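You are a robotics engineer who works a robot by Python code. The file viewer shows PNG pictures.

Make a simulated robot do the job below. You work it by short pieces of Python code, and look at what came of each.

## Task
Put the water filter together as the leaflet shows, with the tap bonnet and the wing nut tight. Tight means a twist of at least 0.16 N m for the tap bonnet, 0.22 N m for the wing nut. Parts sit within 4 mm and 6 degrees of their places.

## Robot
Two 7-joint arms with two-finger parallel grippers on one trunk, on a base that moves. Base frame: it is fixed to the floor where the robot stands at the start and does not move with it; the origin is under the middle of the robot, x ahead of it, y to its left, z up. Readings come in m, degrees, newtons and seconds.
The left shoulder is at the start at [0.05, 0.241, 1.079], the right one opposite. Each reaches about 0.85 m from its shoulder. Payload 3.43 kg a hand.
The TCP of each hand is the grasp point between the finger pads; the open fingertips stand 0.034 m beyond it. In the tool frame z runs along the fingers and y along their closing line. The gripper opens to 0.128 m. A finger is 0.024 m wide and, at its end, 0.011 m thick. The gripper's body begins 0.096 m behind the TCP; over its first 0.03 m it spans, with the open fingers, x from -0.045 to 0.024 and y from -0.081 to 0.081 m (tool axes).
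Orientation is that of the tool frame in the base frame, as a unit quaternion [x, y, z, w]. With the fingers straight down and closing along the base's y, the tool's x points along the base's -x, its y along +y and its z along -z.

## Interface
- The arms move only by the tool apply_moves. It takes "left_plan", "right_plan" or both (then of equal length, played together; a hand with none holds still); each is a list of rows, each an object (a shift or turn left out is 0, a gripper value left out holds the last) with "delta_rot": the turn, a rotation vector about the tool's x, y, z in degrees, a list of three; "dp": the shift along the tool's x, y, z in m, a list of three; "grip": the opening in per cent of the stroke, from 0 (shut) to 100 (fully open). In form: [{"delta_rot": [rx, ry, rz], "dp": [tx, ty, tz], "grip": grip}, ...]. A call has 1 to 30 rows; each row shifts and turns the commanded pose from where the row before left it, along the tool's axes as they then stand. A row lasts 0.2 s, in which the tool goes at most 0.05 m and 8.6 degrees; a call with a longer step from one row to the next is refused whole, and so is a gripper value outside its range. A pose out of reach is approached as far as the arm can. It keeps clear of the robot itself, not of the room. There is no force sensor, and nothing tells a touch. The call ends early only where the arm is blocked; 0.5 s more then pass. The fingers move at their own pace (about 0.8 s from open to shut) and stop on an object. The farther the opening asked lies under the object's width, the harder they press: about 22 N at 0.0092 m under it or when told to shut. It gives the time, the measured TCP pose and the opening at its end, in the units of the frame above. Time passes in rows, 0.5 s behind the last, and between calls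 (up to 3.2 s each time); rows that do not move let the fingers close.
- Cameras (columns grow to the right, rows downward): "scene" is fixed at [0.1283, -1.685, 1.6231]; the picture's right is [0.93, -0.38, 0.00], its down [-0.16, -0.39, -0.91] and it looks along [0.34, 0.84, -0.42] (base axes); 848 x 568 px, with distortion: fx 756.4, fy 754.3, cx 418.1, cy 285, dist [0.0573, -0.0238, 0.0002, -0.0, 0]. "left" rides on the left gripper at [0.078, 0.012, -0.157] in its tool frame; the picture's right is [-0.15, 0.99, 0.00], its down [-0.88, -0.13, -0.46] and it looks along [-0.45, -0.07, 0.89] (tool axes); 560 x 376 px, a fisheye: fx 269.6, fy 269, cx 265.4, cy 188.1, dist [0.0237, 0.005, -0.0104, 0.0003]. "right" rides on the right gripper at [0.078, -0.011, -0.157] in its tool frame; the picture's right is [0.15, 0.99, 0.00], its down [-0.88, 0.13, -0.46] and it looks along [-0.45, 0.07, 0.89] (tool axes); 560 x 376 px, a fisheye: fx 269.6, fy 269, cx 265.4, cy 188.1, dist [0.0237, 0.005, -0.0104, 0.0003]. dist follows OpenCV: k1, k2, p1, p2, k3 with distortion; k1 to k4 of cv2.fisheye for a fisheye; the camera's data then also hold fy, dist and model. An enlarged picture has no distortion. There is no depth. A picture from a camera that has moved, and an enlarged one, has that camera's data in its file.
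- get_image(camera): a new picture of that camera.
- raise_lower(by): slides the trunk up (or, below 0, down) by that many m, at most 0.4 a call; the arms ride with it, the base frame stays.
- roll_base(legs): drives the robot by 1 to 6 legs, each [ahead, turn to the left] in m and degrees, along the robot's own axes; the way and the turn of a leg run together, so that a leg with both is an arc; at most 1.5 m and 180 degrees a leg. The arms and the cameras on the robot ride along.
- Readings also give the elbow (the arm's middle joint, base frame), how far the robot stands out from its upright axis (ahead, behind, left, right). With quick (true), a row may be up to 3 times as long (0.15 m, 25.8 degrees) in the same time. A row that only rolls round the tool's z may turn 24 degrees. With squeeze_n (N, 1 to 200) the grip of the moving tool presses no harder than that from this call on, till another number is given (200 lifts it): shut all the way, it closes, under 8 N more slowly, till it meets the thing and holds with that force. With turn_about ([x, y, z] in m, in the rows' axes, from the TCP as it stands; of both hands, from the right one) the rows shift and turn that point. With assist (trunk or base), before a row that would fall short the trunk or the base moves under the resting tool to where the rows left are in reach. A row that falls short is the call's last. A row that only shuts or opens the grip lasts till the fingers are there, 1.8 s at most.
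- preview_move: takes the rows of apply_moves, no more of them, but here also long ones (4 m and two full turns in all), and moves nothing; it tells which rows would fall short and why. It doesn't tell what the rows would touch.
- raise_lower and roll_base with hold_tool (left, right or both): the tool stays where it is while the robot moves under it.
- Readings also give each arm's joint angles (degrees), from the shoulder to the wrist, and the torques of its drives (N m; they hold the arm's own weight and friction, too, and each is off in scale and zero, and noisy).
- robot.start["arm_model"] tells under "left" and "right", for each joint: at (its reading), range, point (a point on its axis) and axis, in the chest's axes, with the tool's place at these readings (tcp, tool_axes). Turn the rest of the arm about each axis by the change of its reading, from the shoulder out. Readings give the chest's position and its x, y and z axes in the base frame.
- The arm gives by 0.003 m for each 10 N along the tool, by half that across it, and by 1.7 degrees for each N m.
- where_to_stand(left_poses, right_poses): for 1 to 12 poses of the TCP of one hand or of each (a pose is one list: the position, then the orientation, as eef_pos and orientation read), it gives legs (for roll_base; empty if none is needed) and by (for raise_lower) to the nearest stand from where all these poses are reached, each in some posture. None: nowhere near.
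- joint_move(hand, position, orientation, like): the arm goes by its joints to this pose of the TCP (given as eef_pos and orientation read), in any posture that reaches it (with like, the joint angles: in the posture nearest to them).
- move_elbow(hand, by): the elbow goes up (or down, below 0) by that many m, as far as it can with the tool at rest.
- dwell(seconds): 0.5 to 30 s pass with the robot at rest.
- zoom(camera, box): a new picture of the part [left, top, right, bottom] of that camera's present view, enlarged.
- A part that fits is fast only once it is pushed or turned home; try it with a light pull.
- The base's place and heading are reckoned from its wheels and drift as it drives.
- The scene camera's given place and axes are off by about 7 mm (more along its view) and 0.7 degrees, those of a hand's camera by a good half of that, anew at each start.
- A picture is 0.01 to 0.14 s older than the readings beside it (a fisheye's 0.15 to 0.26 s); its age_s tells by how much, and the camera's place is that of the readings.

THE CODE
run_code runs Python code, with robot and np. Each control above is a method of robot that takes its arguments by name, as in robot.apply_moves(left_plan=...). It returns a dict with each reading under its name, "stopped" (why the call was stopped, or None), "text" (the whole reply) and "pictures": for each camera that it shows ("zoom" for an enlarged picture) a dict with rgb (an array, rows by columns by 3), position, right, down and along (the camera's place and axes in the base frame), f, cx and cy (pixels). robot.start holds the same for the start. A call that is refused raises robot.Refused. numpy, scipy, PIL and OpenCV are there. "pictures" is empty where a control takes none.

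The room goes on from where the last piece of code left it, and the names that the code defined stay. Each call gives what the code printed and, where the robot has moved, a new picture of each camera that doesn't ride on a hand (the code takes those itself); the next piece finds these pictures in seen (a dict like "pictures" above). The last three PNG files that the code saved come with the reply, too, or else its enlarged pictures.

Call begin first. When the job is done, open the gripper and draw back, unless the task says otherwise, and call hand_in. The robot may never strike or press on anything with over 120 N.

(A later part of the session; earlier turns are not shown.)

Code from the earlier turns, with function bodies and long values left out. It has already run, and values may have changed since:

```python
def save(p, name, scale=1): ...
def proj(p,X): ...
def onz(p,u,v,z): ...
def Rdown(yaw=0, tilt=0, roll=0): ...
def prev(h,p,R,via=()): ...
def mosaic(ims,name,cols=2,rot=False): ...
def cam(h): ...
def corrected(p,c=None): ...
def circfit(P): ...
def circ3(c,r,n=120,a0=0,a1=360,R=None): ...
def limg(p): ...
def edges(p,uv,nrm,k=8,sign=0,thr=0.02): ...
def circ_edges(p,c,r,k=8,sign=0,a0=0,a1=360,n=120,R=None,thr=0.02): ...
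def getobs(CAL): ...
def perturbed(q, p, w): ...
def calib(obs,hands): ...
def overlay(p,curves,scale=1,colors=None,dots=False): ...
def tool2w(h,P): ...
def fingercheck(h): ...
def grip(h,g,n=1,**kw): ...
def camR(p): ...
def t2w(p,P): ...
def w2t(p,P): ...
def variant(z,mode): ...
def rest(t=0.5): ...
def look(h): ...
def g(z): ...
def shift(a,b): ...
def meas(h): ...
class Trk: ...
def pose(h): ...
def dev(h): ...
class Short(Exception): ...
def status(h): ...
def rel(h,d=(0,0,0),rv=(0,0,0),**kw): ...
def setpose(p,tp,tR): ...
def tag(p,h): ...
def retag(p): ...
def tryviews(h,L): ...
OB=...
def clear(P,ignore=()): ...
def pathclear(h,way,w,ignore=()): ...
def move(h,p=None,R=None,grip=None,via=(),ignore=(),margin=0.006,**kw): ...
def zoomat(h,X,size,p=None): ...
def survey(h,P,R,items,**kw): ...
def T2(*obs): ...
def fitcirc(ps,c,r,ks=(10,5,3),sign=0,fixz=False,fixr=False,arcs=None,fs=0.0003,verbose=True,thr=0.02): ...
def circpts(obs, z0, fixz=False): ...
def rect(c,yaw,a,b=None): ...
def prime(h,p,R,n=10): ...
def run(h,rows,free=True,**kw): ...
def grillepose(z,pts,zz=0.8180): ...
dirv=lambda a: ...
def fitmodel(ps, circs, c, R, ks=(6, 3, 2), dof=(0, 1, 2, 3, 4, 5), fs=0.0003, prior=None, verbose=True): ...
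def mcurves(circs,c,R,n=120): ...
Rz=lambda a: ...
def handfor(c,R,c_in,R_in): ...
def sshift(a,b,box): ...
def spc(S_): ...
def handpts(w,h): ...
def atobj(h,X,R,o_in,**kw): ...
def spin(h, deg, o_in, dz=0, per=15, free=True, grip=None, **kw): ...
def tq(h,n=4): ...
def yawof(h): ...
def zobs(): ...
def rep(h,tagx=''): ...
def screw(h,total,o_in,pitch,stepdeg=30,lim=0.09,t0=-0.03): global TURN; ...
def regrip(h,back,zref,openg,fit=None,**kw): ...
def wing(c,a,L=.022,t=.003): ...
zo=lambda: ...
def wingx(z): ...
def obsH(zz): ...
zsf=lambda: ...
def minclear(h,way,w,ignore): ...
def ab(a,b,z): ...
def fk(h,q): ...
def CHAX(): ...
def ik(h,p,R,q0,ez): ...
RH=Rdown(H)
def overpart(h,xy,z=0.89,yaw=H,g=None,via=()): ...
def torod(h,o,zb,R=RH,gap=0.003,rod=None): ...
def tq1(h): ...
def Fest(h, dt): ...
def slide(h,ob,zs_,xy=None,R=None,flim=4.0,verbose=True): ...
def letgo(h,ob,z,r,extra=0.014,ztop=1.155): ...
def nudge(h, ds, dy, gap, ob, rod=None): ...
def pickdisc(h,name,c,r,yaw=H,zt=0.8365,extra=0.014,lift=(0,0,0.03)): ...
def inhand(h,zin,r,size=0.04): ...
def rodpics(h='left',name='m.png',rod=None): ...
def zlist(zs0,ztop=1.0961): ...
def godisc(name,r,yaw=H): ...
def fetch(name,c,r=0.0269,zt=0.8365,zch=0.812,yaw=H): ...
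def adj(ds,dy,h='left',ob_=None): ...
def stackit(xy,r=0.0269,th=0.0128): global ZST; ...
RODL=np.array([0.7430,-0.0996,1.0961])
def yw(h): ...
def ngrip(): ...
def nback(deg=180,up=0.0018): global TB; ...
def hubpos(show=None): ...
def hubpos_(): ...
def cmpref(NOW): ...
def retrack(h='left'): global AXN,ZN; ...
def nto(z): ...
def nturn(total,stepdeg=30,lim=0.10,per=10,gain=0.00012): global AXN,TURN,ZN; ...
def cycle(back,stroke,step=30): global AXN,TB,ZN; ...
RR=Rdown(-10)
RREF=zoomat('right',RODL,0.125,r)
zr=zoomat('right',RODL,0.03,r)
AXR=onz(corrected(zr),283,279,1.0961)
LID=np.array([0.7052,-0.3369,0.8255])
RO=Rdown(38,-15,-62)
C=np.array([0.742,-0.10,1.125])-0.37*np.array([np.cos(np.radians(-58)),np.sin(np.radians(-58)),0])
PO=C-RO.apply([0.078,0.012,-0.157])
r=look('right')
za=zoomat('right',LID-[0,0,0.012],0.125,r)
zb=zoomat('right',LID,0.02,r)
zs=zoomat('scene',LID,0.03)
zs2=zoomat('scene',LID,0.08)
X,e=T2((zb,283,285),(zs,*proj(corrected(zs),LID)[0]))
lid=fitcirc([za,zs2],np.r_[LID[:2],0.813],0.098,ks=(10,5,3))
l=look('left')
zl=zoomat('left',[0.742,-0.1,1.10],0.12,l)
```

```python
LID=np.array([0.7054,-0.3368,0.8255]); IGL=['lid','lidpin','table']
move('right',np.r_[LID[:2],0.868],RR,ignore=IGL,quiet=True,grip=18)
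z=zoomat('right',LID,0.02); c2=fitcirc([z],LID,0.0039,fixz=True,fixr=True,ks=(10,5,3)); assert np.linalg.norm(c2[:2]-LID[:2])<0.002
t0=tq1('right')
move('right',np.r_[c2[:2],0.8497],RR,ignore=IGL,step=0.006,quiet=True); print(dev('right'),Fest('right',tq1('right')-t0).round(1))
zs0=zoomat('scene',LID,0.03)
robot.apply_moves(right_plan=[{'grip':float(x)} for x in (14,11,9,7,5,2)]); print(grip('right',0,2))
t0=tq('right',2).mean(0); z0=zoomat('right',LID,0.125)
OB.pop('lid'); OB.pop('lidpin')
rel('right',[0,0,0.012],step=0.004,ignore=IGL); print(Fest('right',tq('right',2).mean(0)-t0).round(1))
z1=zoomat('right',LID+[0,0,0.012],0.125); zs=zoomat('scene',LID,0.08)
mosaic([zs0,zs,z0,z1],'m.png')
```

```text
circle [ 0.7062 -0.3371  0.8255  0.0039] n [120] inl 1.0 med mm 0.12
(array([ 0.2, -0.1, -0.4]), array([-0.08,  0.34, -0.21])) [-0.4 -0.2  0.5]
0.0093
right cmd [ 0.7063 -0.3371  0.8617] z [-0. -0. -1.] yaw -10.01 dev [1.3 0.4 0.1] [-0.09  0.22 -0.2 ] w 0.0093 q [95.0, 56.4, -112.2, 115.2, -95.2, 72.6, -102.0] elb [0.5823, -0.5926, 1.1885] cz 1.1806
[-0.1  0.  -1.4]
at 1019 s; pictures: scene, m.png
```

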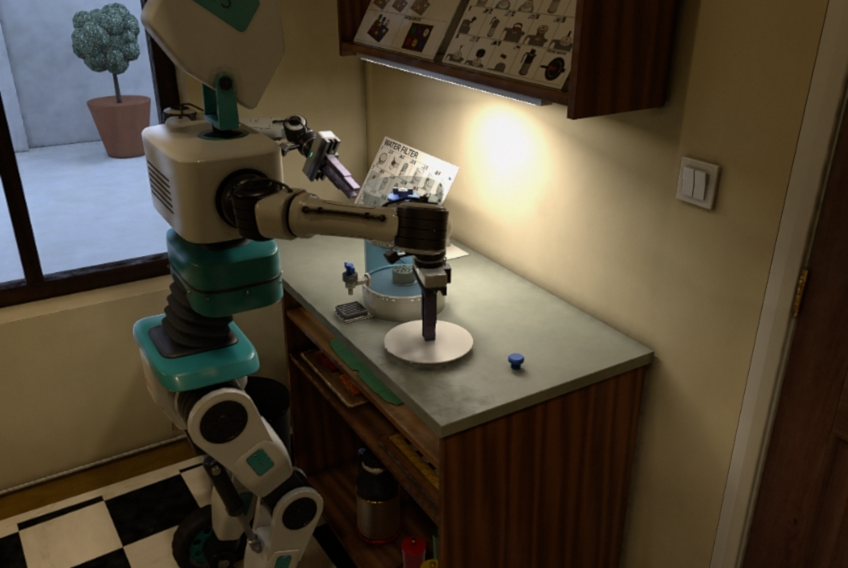

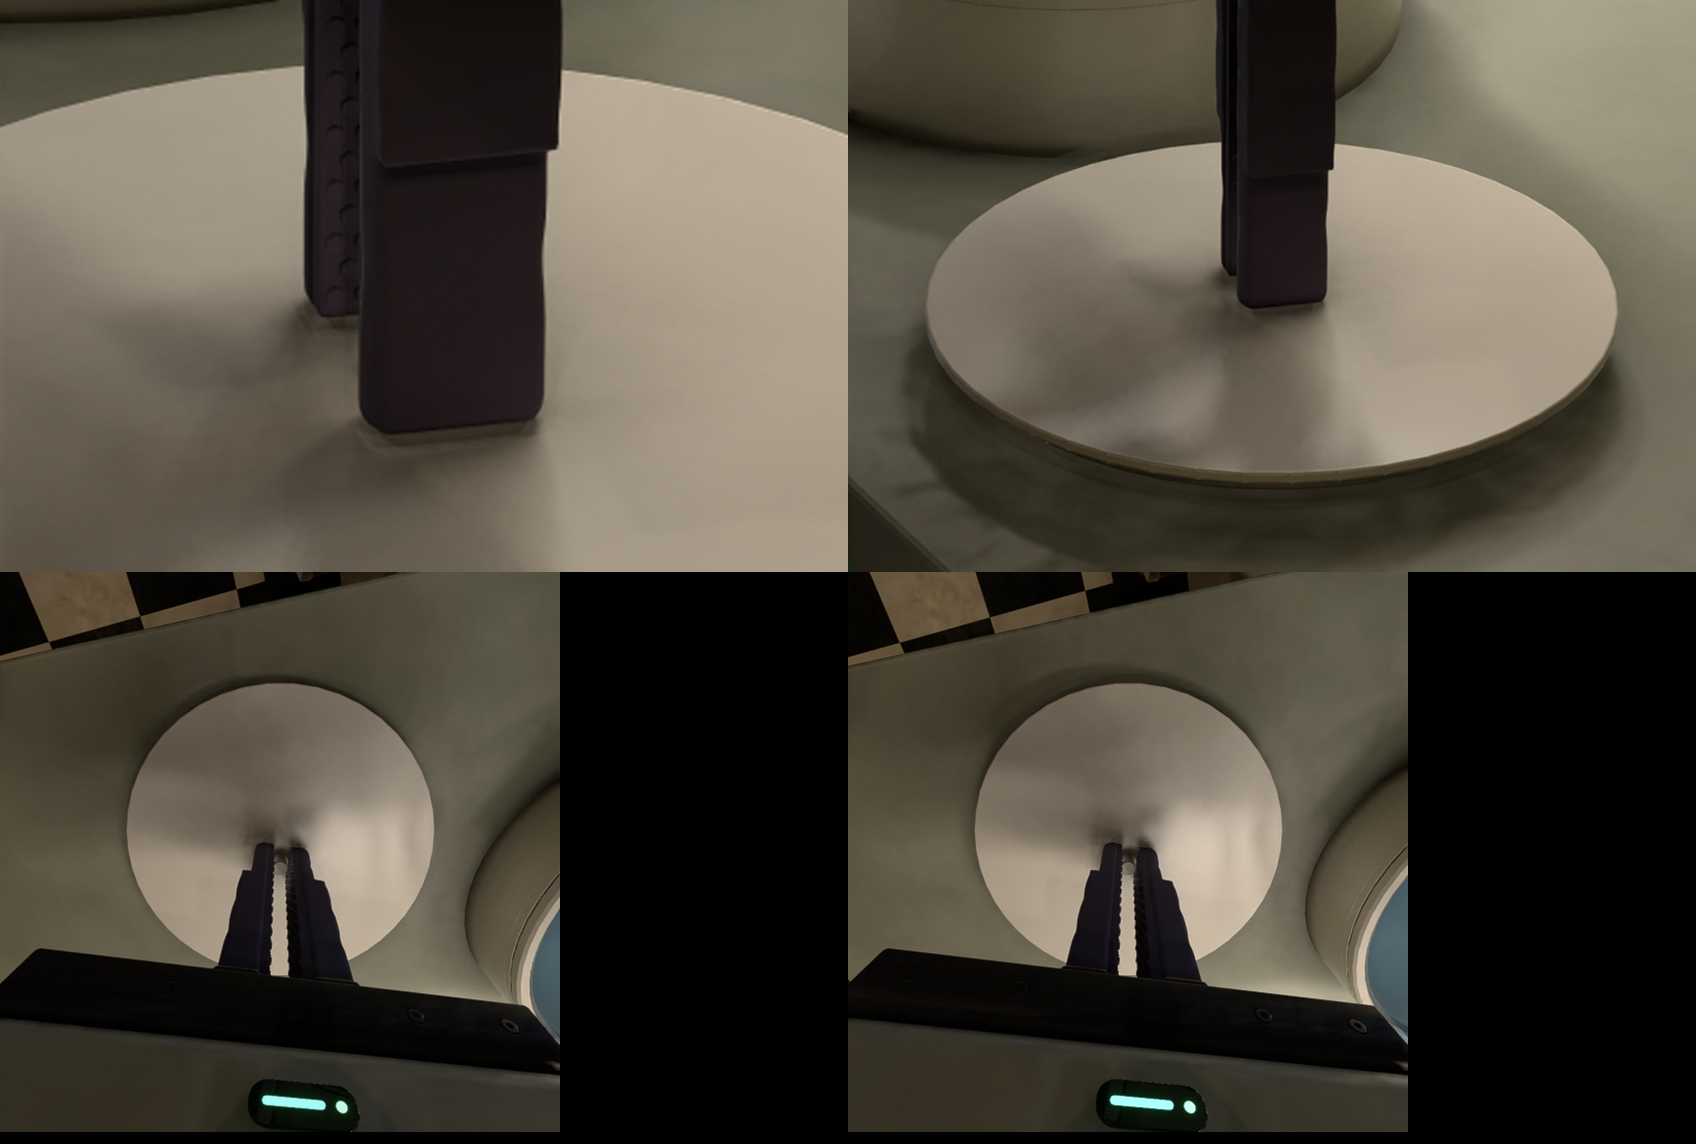

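```python
zc=t2w(z1,np.array([0,0,0.0396])); li=fitcirc([z1],zc,0.0977,fixz=True,fixr=True); ol=w2t(z1,li[:3]); print(ol)
ob=np.array([ol[0],ol[1],0.0497])
t=np.r_[AXR[:2],1.107]-RR.apply(ob)
move('right',t,RR,via=[(np.array([0.715,-0.345,0.90]),RR),(np.array([0.735,-0.335,1.168]),RR),(np.r_[t[:2],1.168],RR)],step=0.018)
r=look('right'); z2=zoomat('right',RODL,0.125,r); zs=zoomat('scene',[0.742,-0.1,1.10],0.075)
li=fitcirc([z2],t2w(z2,np.array([0,0,0.0396])),0.0977,fixz=True,fixr=True); print(w2t(z2,li[:3]))
l=cam('left'); ca=corrected(l)['position']; dv=np.array([0.742,-0.1,0])-np.r_[ca[:2],0]; dv/=np.linalg.norm(dv); LV=np.array([-dv[1],dv[0],0]); print('left view dir',dv,'lateral',LV)
def edgepics(name='m.png'):
    l=cam('left'); c0=np.array([0.742,-0.1,1.104])
    a=zoomat('left',c0+0.091*LV-0.025*dv,0.025,l); b=zoomat('left',c0-0.091*LV-0.025*dv,0.025,l); zs=zoomat('scene',[0.742,-0.1,1.10],0.075)
    mosaic([np.rot90(np.asarray(a['rgb']),-1),np.rot90(np.asarray(b['rgb']),-1)],name); save(zs,'s2.png'); return a,b,zs
a,b,zs=edgepics()
```

```text
circle [ 0.7056 -0.3369  0.822   0.0977] n [113] inl 0.67 med mm 0.18
[ 0.0007 -0.      0.0396]
right cmd [ 0.7433 -0.0992  1.1566] z [ 0. -0. -1.] yaw -10.01 dev [ 0.6  1.9 -1.2] [-0.11 -0.1  -0.09] w 0.0093 q [121.3, 9.8, -97.2, 71.1, -60.5, 98.5, -99.6] elb [0.6293, -0.3668, 1.3354] cz 1.1807
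circle [ 0.743  -0.099   1.117   0.0977] n [112] inl 0.71 med mm 0.18
[0.0004 0.0001 0.0396]
left view dir [ 0.5251 -0.851   0.    ] lateral [0.851  0.5251 0.    ]
at 1027 s; pictures: scene, m.png, s2.png
```

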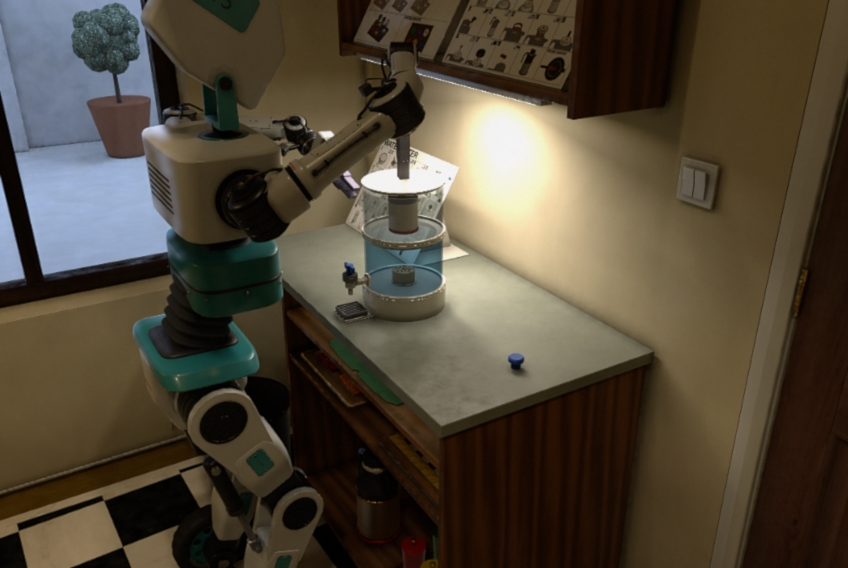

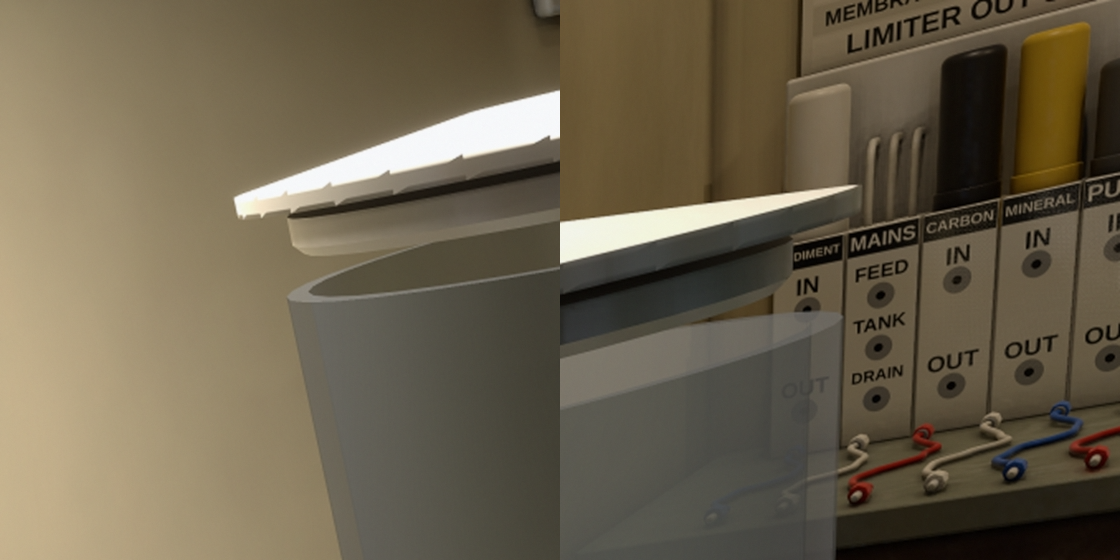

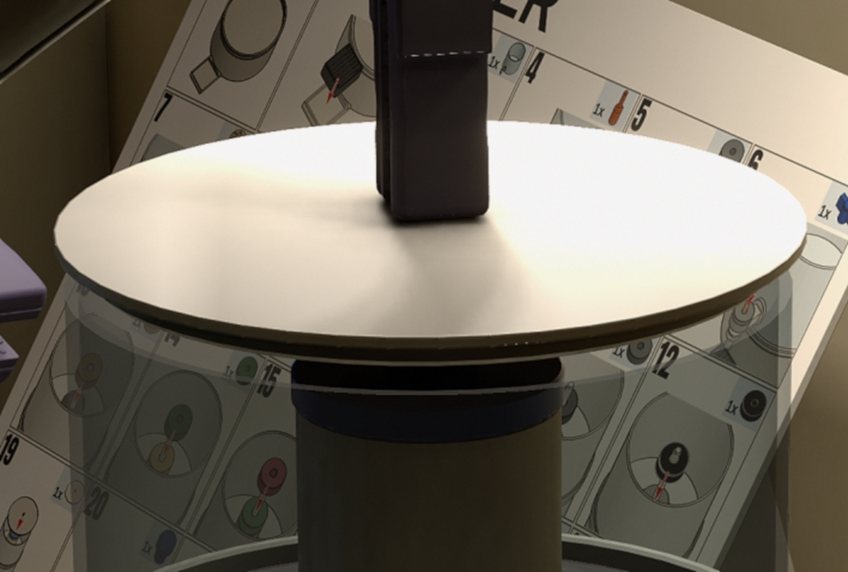

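```python
XL=(pose('right')[0]+RR.apply(ob))[:2]+np.array([-0.0012,-0.0011])
atobj('right',np.r_[XL,1.1035],RR,ob,via=[(np.r_[XL,1.110]-RR.apply(ob),RR)],step=0.005)
rest(); a,b,zs=edgepics()
```

```text
right cmd [ 0.7421 -0.1002  1.1532] z [ 0. -0. -1.] yaw -10.00 dev [-0.7  0.7  0.9] [-0.12 -0.1  -0.21] w 0.0093 q [121.1, 10.3, -97.2, 72.0, -60.7, 98.2, -99.3] elb [0.6301, -0.3728, 1.3362] cz 1.1807
at 1029 s; pictures: scene, m.png, s2.png
```

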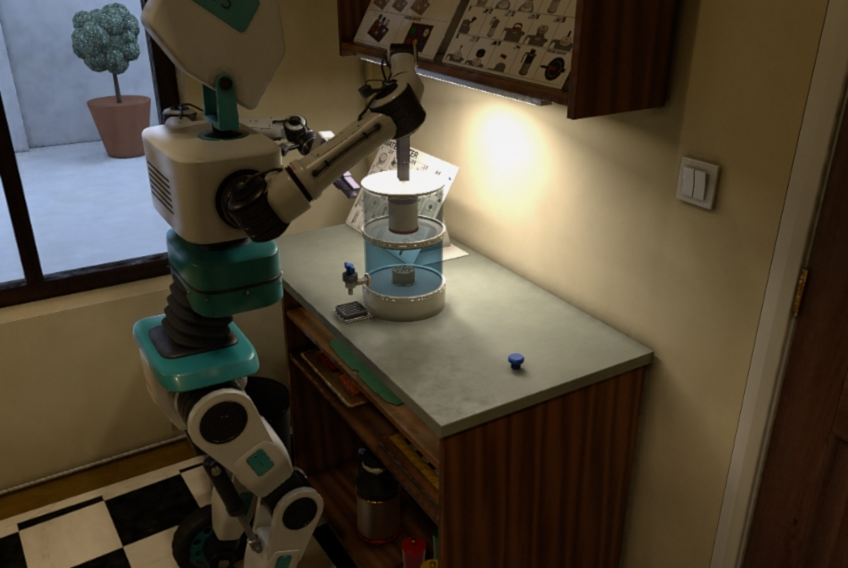

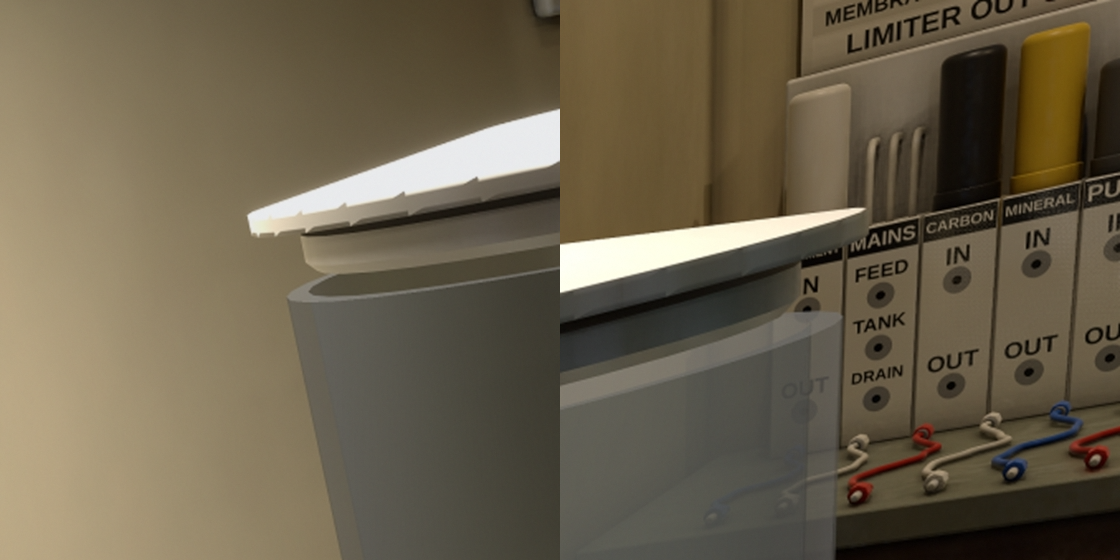

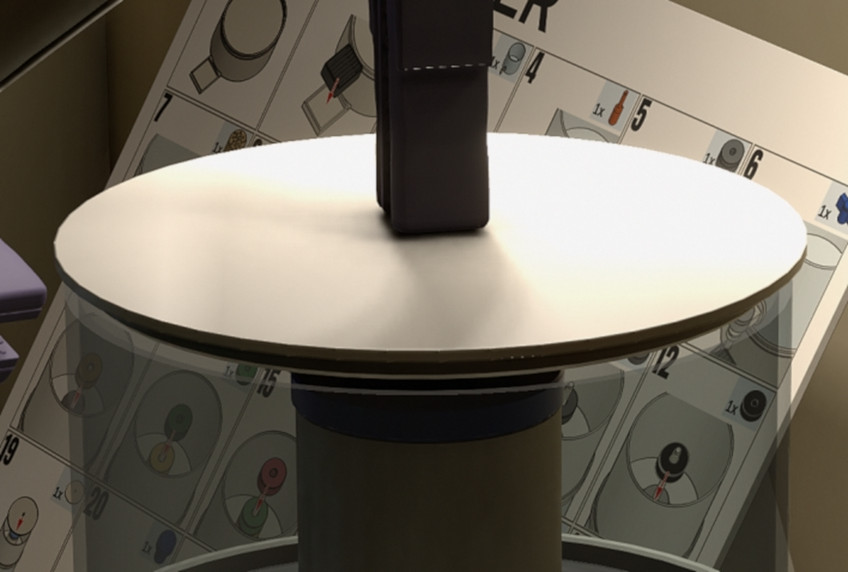

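```python
XL=XL+[-0.0006,0.0003]
z=slide('right',ob,[1.101,1.099,1.097,1.0955,1.094,1.0925,1.091,1.0895],xy=XL,flim=4.5)
a,b,zs=edgepics()
```

```text
1.101 dev [ 0.   0.4 -0.1] F [-0.1 -0.1  0.4]
1.099 dev [ 0.8  0.2 -0.3] F [-0.1 -0.   0.1]
1.097 dev [0.4 0.5 0.8] F [-0.  -0.  -0.1]
1.0955 dev [ 0.5  0.9 -0.3] F [-0.   0.  -0.1]
1.094 dev [0.6 0.8 0.7] F [ 0.4  0.4 -0.3]
1.0925 dev [ 1.  -0.2  2.1] F [ 0.3 -0.2  3.5]
1.091 dev [ 0.9 -0.2  3.6] F [ 0.2 -0.5  6.1]
touch at 1.091
at 1032 s; pictures: scene, m.png, s2.png
```

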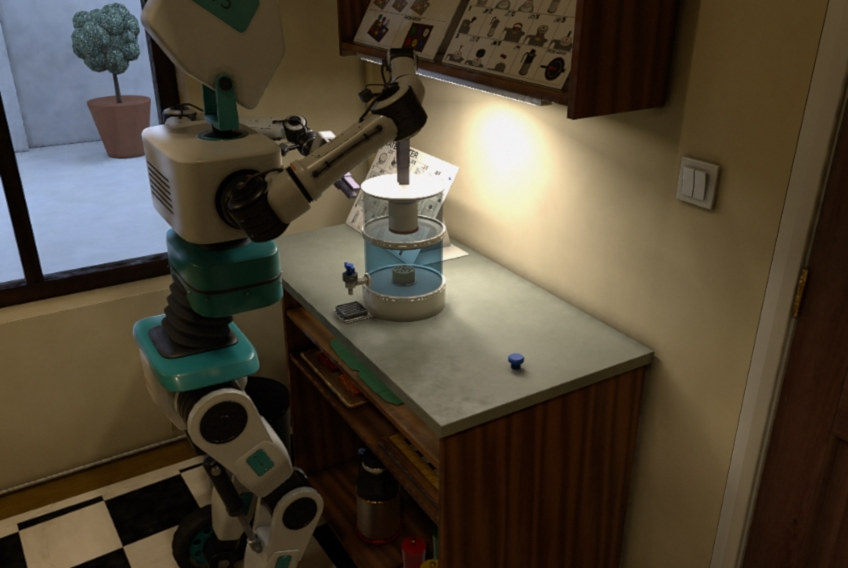

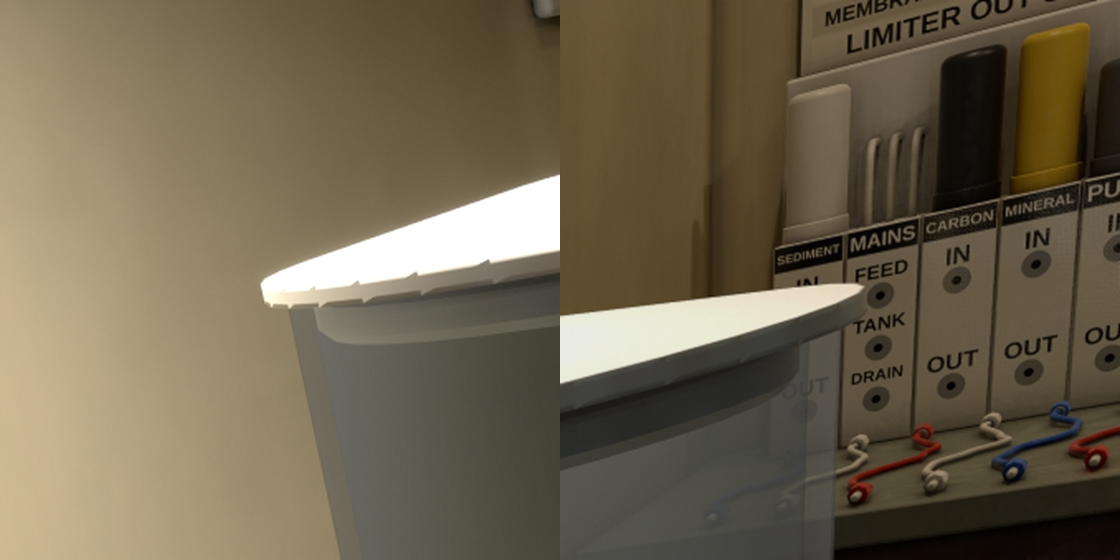

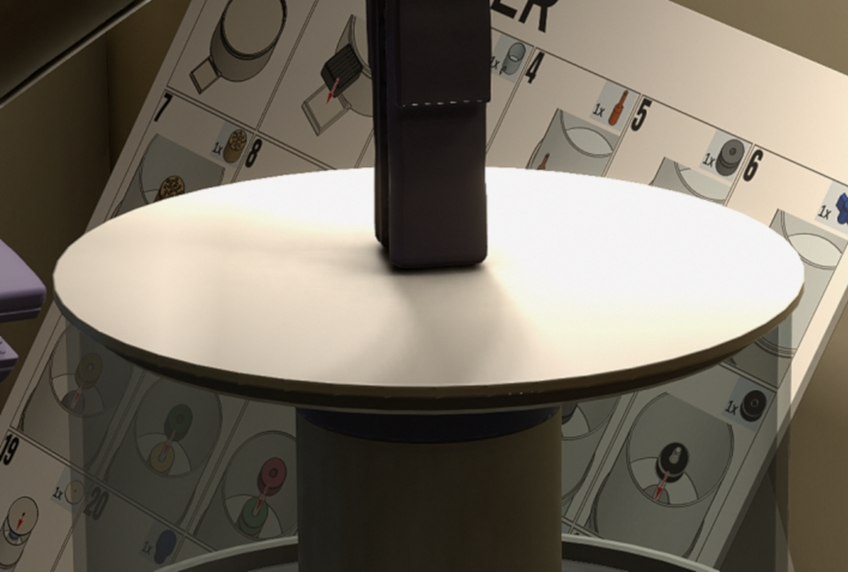

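```python
atobj('right',np.r_[XL,1.0938],RR,ob,free=False,quiet=True,check=False)
robot.apply_moves(right_plan=[{'grip':float(x)} for x in (4,7,11)]); grip('right',20)
PIN=np.r_[XL,1.1195]
OB['lid']=[XL[0],XL[1],0.098,1.10,1.1085,0]; OB['lidpin']=[XL[0],XL[1],0.005,1.10,1.120,0]
p=pose('right')[0]; move('right',p+[0,0,0.008],RR,ignore=IGL,free=False,quiet=True); move('right',np.r_[p[:2],1.172],RR,ignore=IGL,quiet=True)
r=look('right'); zr=zoomat('right',PIN,0.02,r); zs=zoomat('scene',PIN,0.03); zl=zoomat('left',PIN,0.03)
cp=fitcirc([zr],PIN,0.0039,fixz=True,fixr=True,ks=(16,8,3))
mosaic([overlay(zr,[circ3(cp[:3],cp[3],40)]),overlay(zs,[cp[:3]]),np.rot90(overlay(zl,[cp[:3]]),-1)],'m.png')
KN=np.array([0.8437,-0.4811,0.8278])
move('right',[0.8437,-0.4811,0.895],RR,via=[(np.array([0.75,-0.33,1.172]),RR),(np.array([0.80,-0.44,1.0]),RR)],grip=37)
r=look('right'); zr=zoomat('right',KN,0.03,r); zs=zoomat('scene',KN-[0,0,0.01],0.03)
ck=fitcirc([zr],KN,0.016,fixz=True,ks=(12,6,3))
mosaic([overlay(zr,[circ3(ck[:3],ck[3])]),zs],'m2.png')
```

```text
circle [ 0.7417 -0.0993  1.1195  0.0039] n [104] inl 1.0 med mm 0.12
right cmd [ 0.8437 -0.4811  0.895 ] z [ 0. -0. -1.] yaw -10.00 dev [1.  0.5 0.8] [-0.11  0.01  0.01] w 0.0477 q [99.5, 57.5, -113.6, 78.5, -81.7, 75.8, -142.4] elb [0.5797, -0.5999, 1.2041] cz 1.1801
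circle [ 0.843  -0.4817  0.8278  0.0166] n [120] inl 1.0 med mm 0.01
at 1041 s; pictures: scene, m.png, m2.png
```

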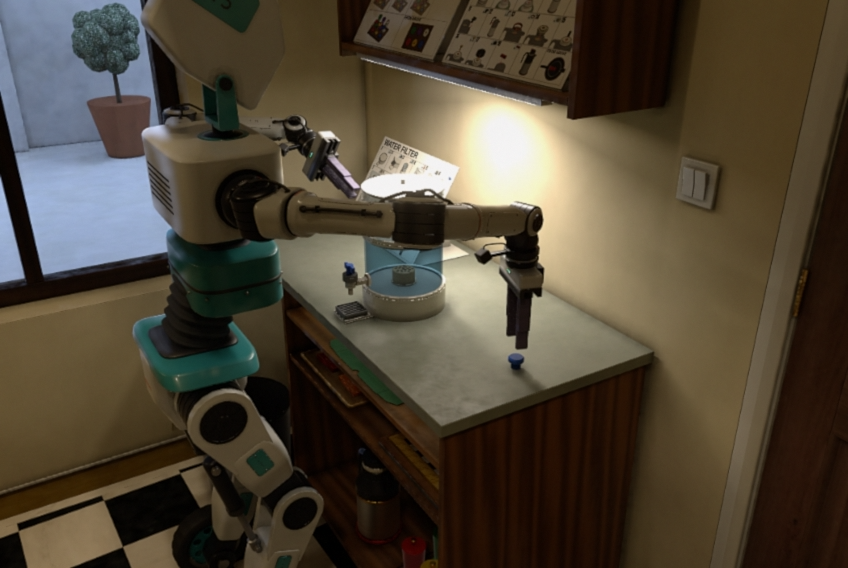

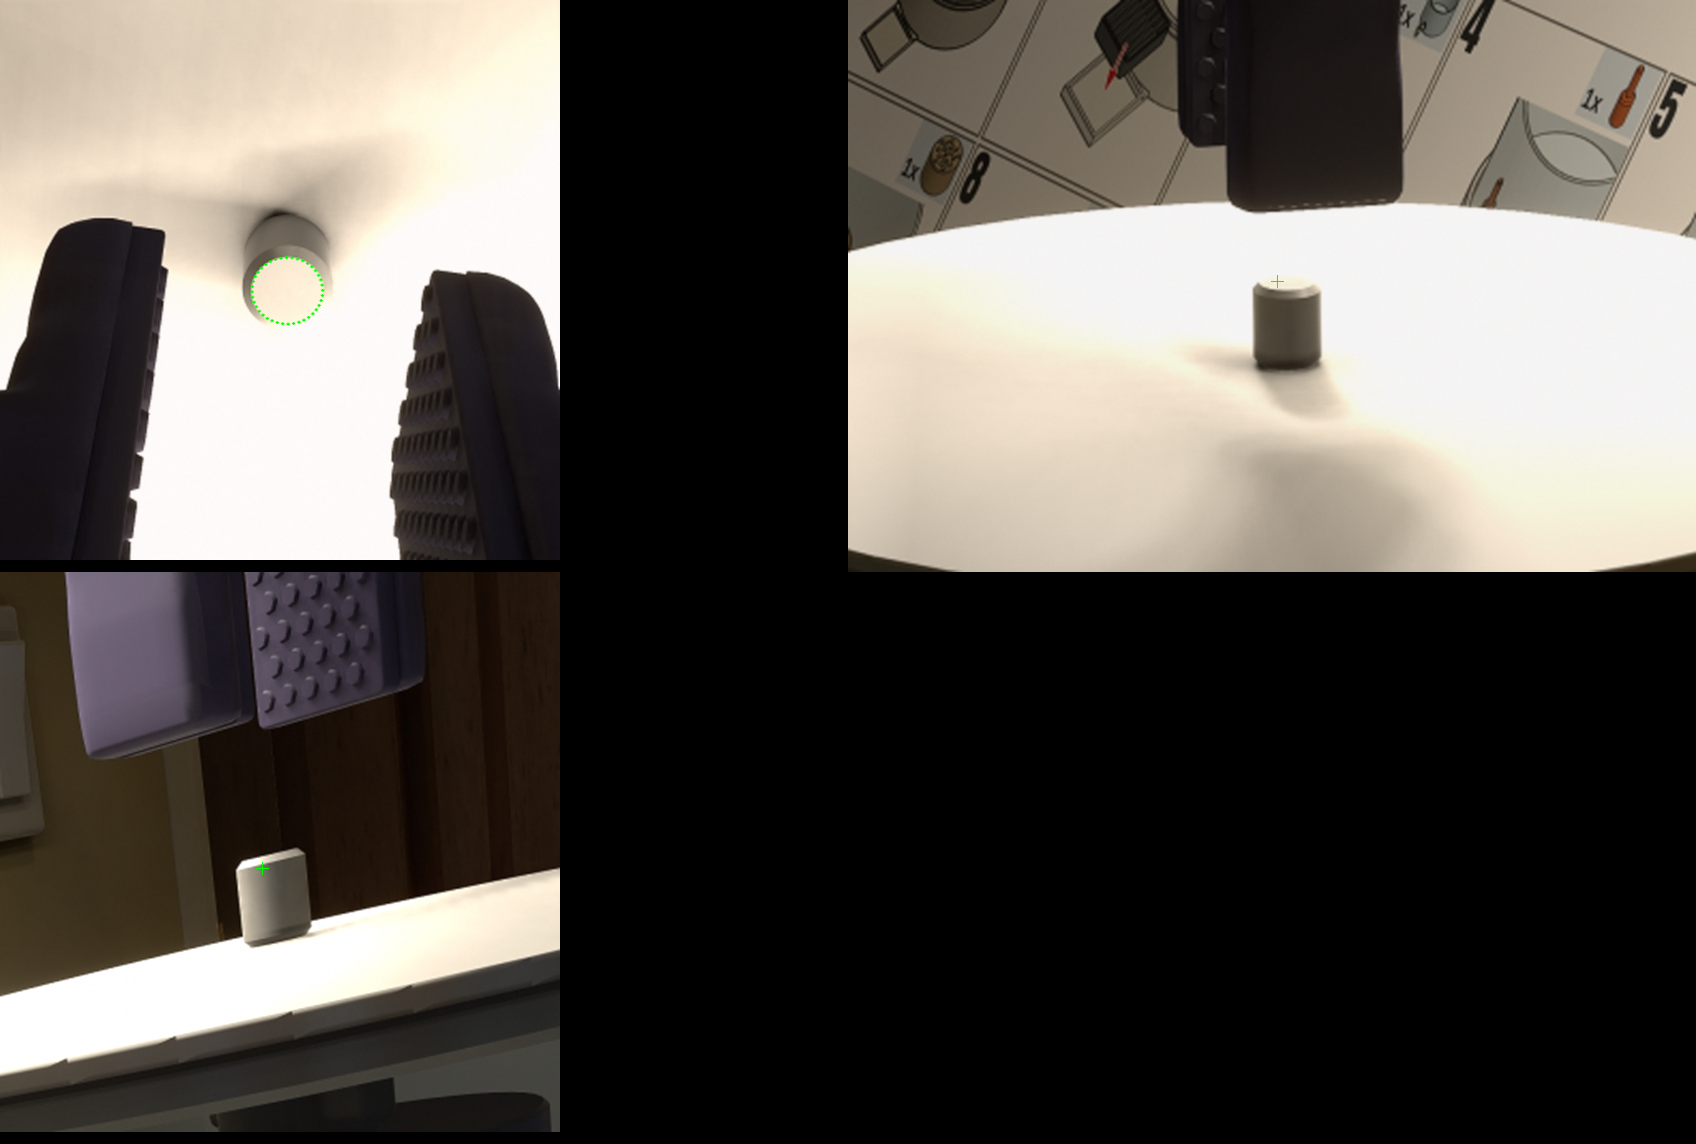

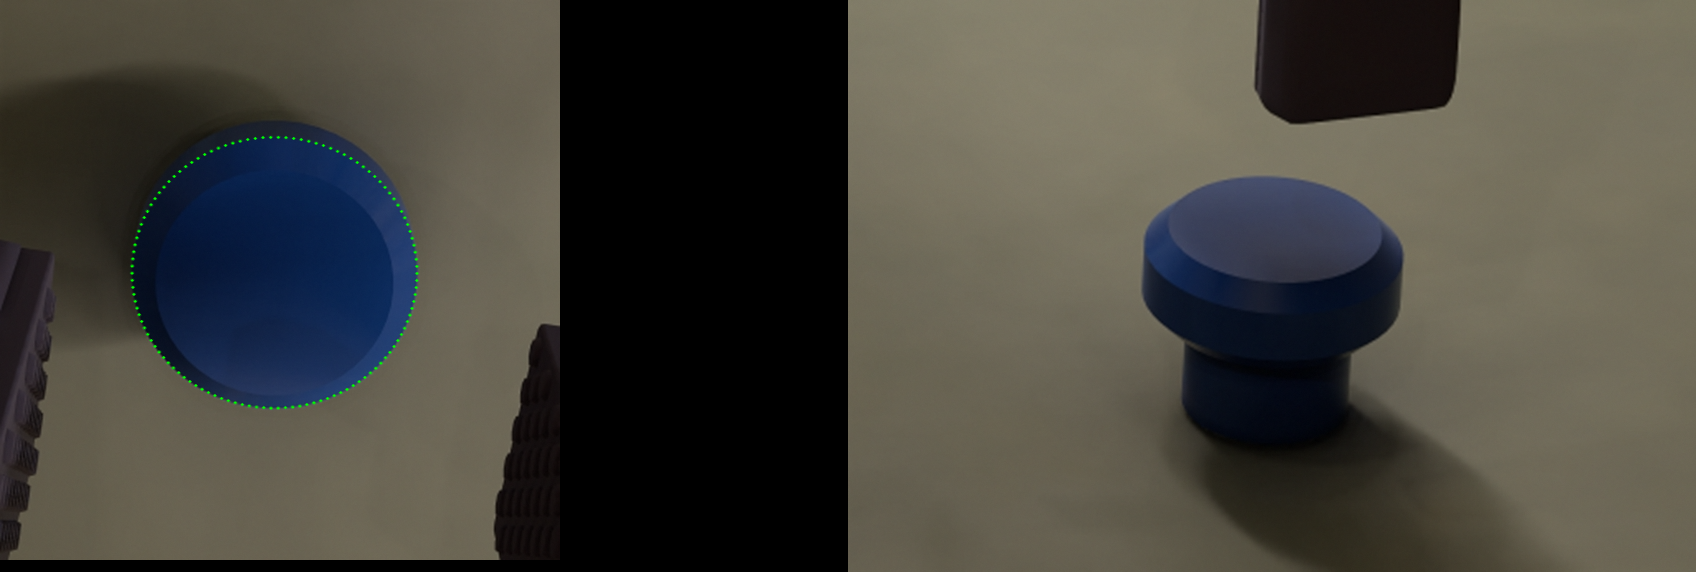

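```python
ck=fitcirc([zr],np.r_[ck[:2],0.8245],0.0168,fixz=True,ks=(8,5,3)); PIN=cp[:3].copy()
move('right',np.r_[ck[:2],0.868],RR,ignore=['knob'],quiet=True)
z=zoomat('right',KN,0.03); c2=fitcirc([z],ck[:3],ck[3],fixz=True,fixr=True,ks=(12,6,3)); assert np.linalg.norm(c2[:2]-ck[:2])<0.003
move('right',np.r_[c2[:2],0.846],RR,ignore=['knob'],quiet=True,step=0.008)
w=0.0336/0.00128
robot.apply_moves(right_plan=[{'grip':float(x)} for x in (w+6,w+3,w,w-3,w-6)]); print(grip('right',0,2))
OB.pop('knob'); rel('right',[0,0,0.03],step=0.012,quiet=True)
o,z1,cc=inhand('right',0.846-0.8245,ck[3],size=0.03)
mosaic([overlay(z1,[circ3(cc[:3],cc[3])]),zoomat('scene',cc[:3]-[0,0,0.01],0.03)],'m2.png')
ob=np.array([o[0],o[1],0.046]); t=PIN+[0,0,0.003]-RR.apply(ob)
move('right',t,RR,via=[(np.array([0.80,-0.44,1.0]),RR),(np.array([0.75,-0.32,1.18]),RR),(np.r_[t[:2],1.18],RR)],ignore=['lidpin'],step=0.03)
def pinpics(name='m.png'):
    rest(); zs=zoomat('scene',PIN+[0,0,0.005],0.03); zl=zoomat('left',PIN+[0,0,0.005],0.025)
    mosaic([np.rot90(np.asarray(zl['rgb']),-1),zs],name); return zl,zs
zl,zs=pinpics()
```

```text
circle [ 0.843  -0.4818  0.8245  0.0174] n [63] inl 0.97 med mm 0.13
circle [ 0.844  -0.4814  0.8245  0.0174] n [58] inl 0.91 med mm 0.15
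0.0325
circle [ 0.8441 -0.4815  0.8545  0.0174] n [70] inl 0.97 med mm 0.1
in hand [-0.0001 -0.      0.0215]
right cmd [ 0.7416 -0.0992  1.1684] z [ 0. -0. -1.] yaw -10.00 dev [ 0.1  1.3 -0.7] [-0.12 -0.1   0.02] w 0.0325 q [122.8, 9.3, -97.3, 69.6, -59.2, 99.6, -100.4] elb [0.6218, -0.3685, 1.3419] cz 1.179
at 1051 s; pictures: scene, m2.png, m.png
```

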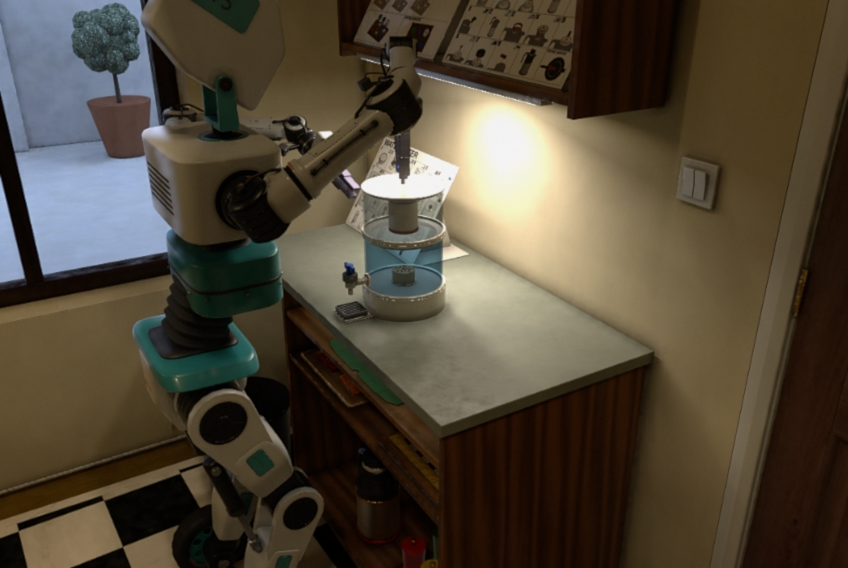

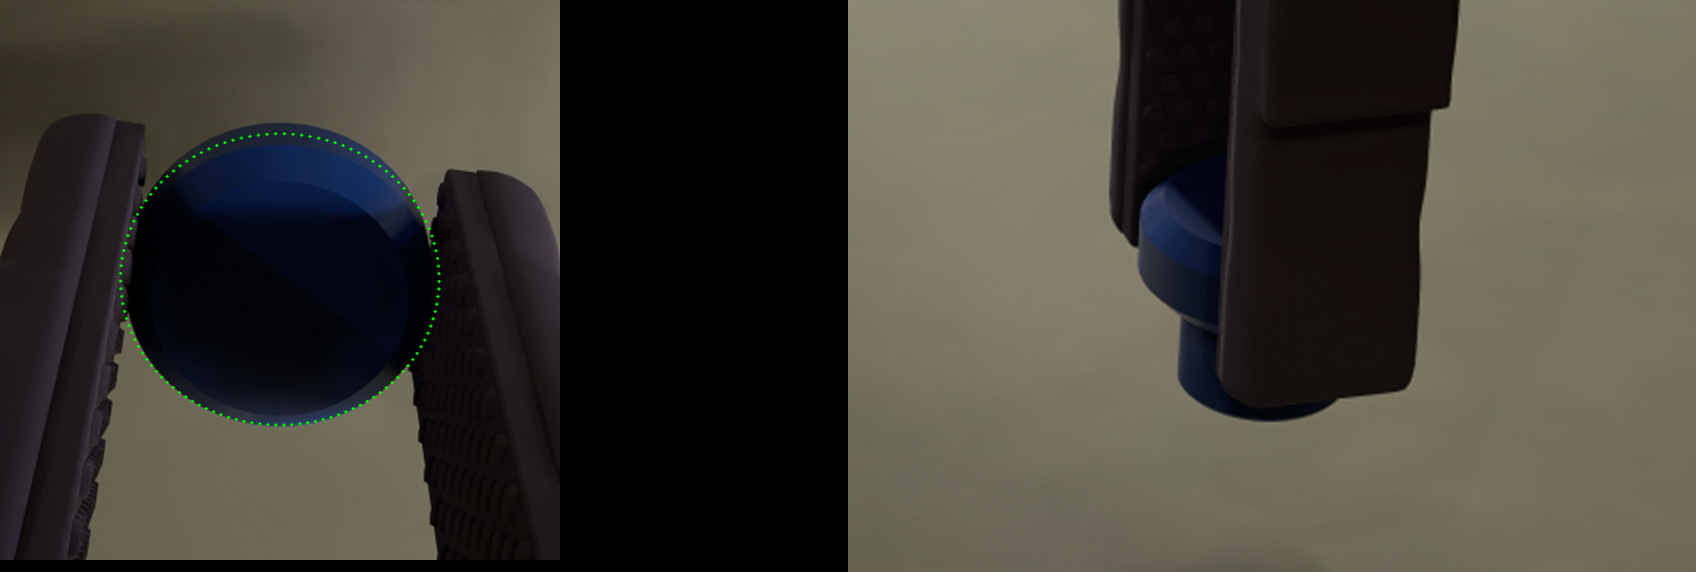

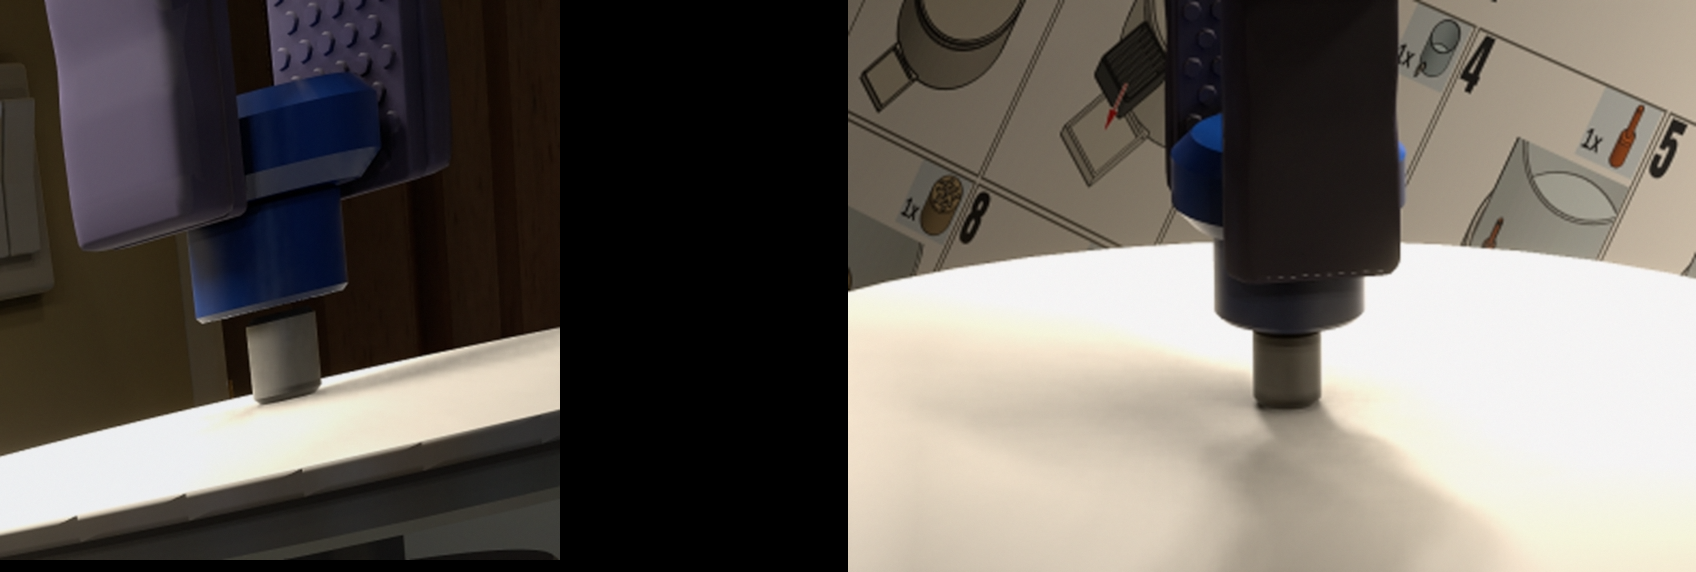

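```python
XK=(pose('right')[0]+RR.apply(ob))[:2]+np.array([-0.00075,-0.0011])
atobj('right',np.r_[XK,1.1215],RR,ob,via=[(np.r_[XK,1.127]-RR.apply(ob),RR)],step=0.006,ignore=['lidpin'])
zl,zs=pinpics()
```

```text
right cmd [ 0.7408 -0.1002  1.1674] z [ 0. -0. -1.] yaw -10.00 dev [-0.   1.6 -1.3] [-0.12 -0.1   0.02] w 0.0325 q [122.7, 9.6, -97.2, 70.1, -59.3, 99.6, -100.2] elb [0.6217, -0.3692, 1.3423] cz 1.179
at 1052 s; pictures: scene, m.png
```

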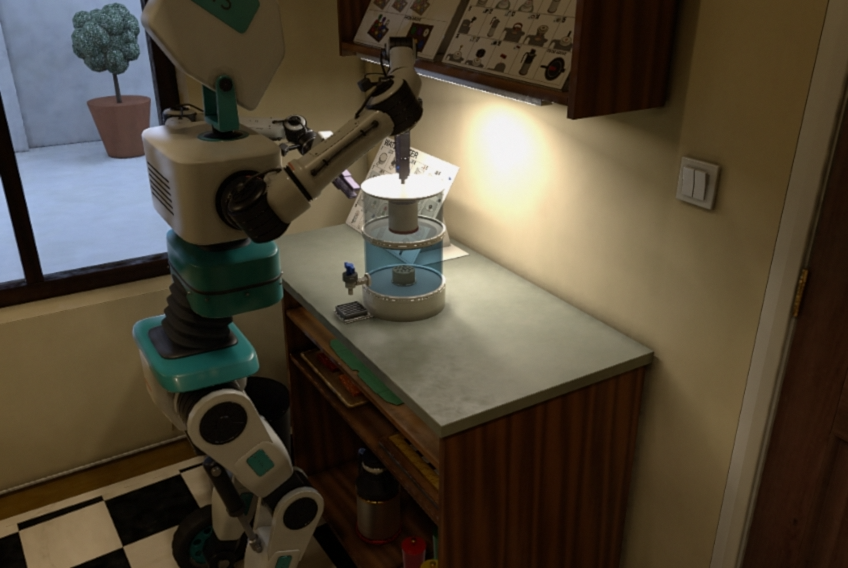

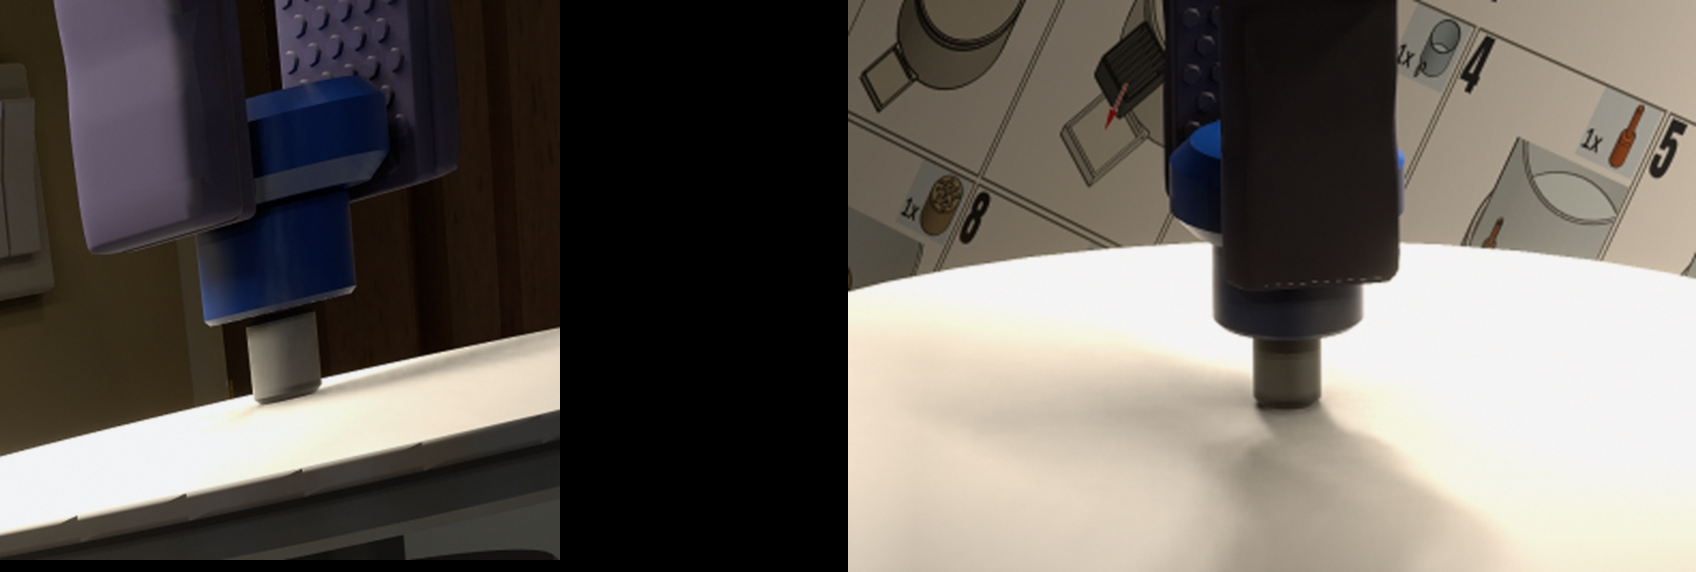

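```python
TB=tq('right',2).mean(0)
def kto(z):
    atobj('right',np.r_[XK,z],RR,ob,free=False,quiet=True,check=False,ignore=IGL)
    F=Fest('right',tq1('right')-TB); print(round(z,4),'F',F.round(1),'dev',dev('right')[0]); return F
for z in np.arange(1.119,1.1025,-0.0015):
    F=kto(z)
    if F[2]>9 or np.hypot(F[0],F[1])>5: break
zl,zs=pinpics()
```

```text
1.119 F [-0.1 -0.1  0.8] dev [-0.  -0.7 -0.4]
1.1175 F [-0.2 -0.1  0.6] dev [-0.4  0.6 -0.1]
1.116 F [-0.2 -0.1  0.6] dev [ 0.9  0.6 -0.1]
1.1145 F [-0.1 -0.1  0.5] dev [-0.3 -0.4  0.3]
1.113 F [-0.2 -0.2  0.8] dev [-1.5  2.1  1.2]
1.1115 F [0.4 0.3 0. ] dev [0.2 0.9 0.5]
1.11 F [-0.1 -0.2  0.5] dev [-0.7  0.9  0.6]
1.1085 F [-0.2 -0.3  1.7] dev [-0.8  0.1  0.2]
1.107 F [ 0.1 -0.4  5. ] dev [-0.9  0.1  1.7]
1.1055 F [1.2 0.3 7.1] dev [-0.6  0.4  3.4]
1.104 F [ 1.1 -0.1 10.4] dev [-0.7  0.4  4.9]
at 1059 s; pictures: scene, m.png
```

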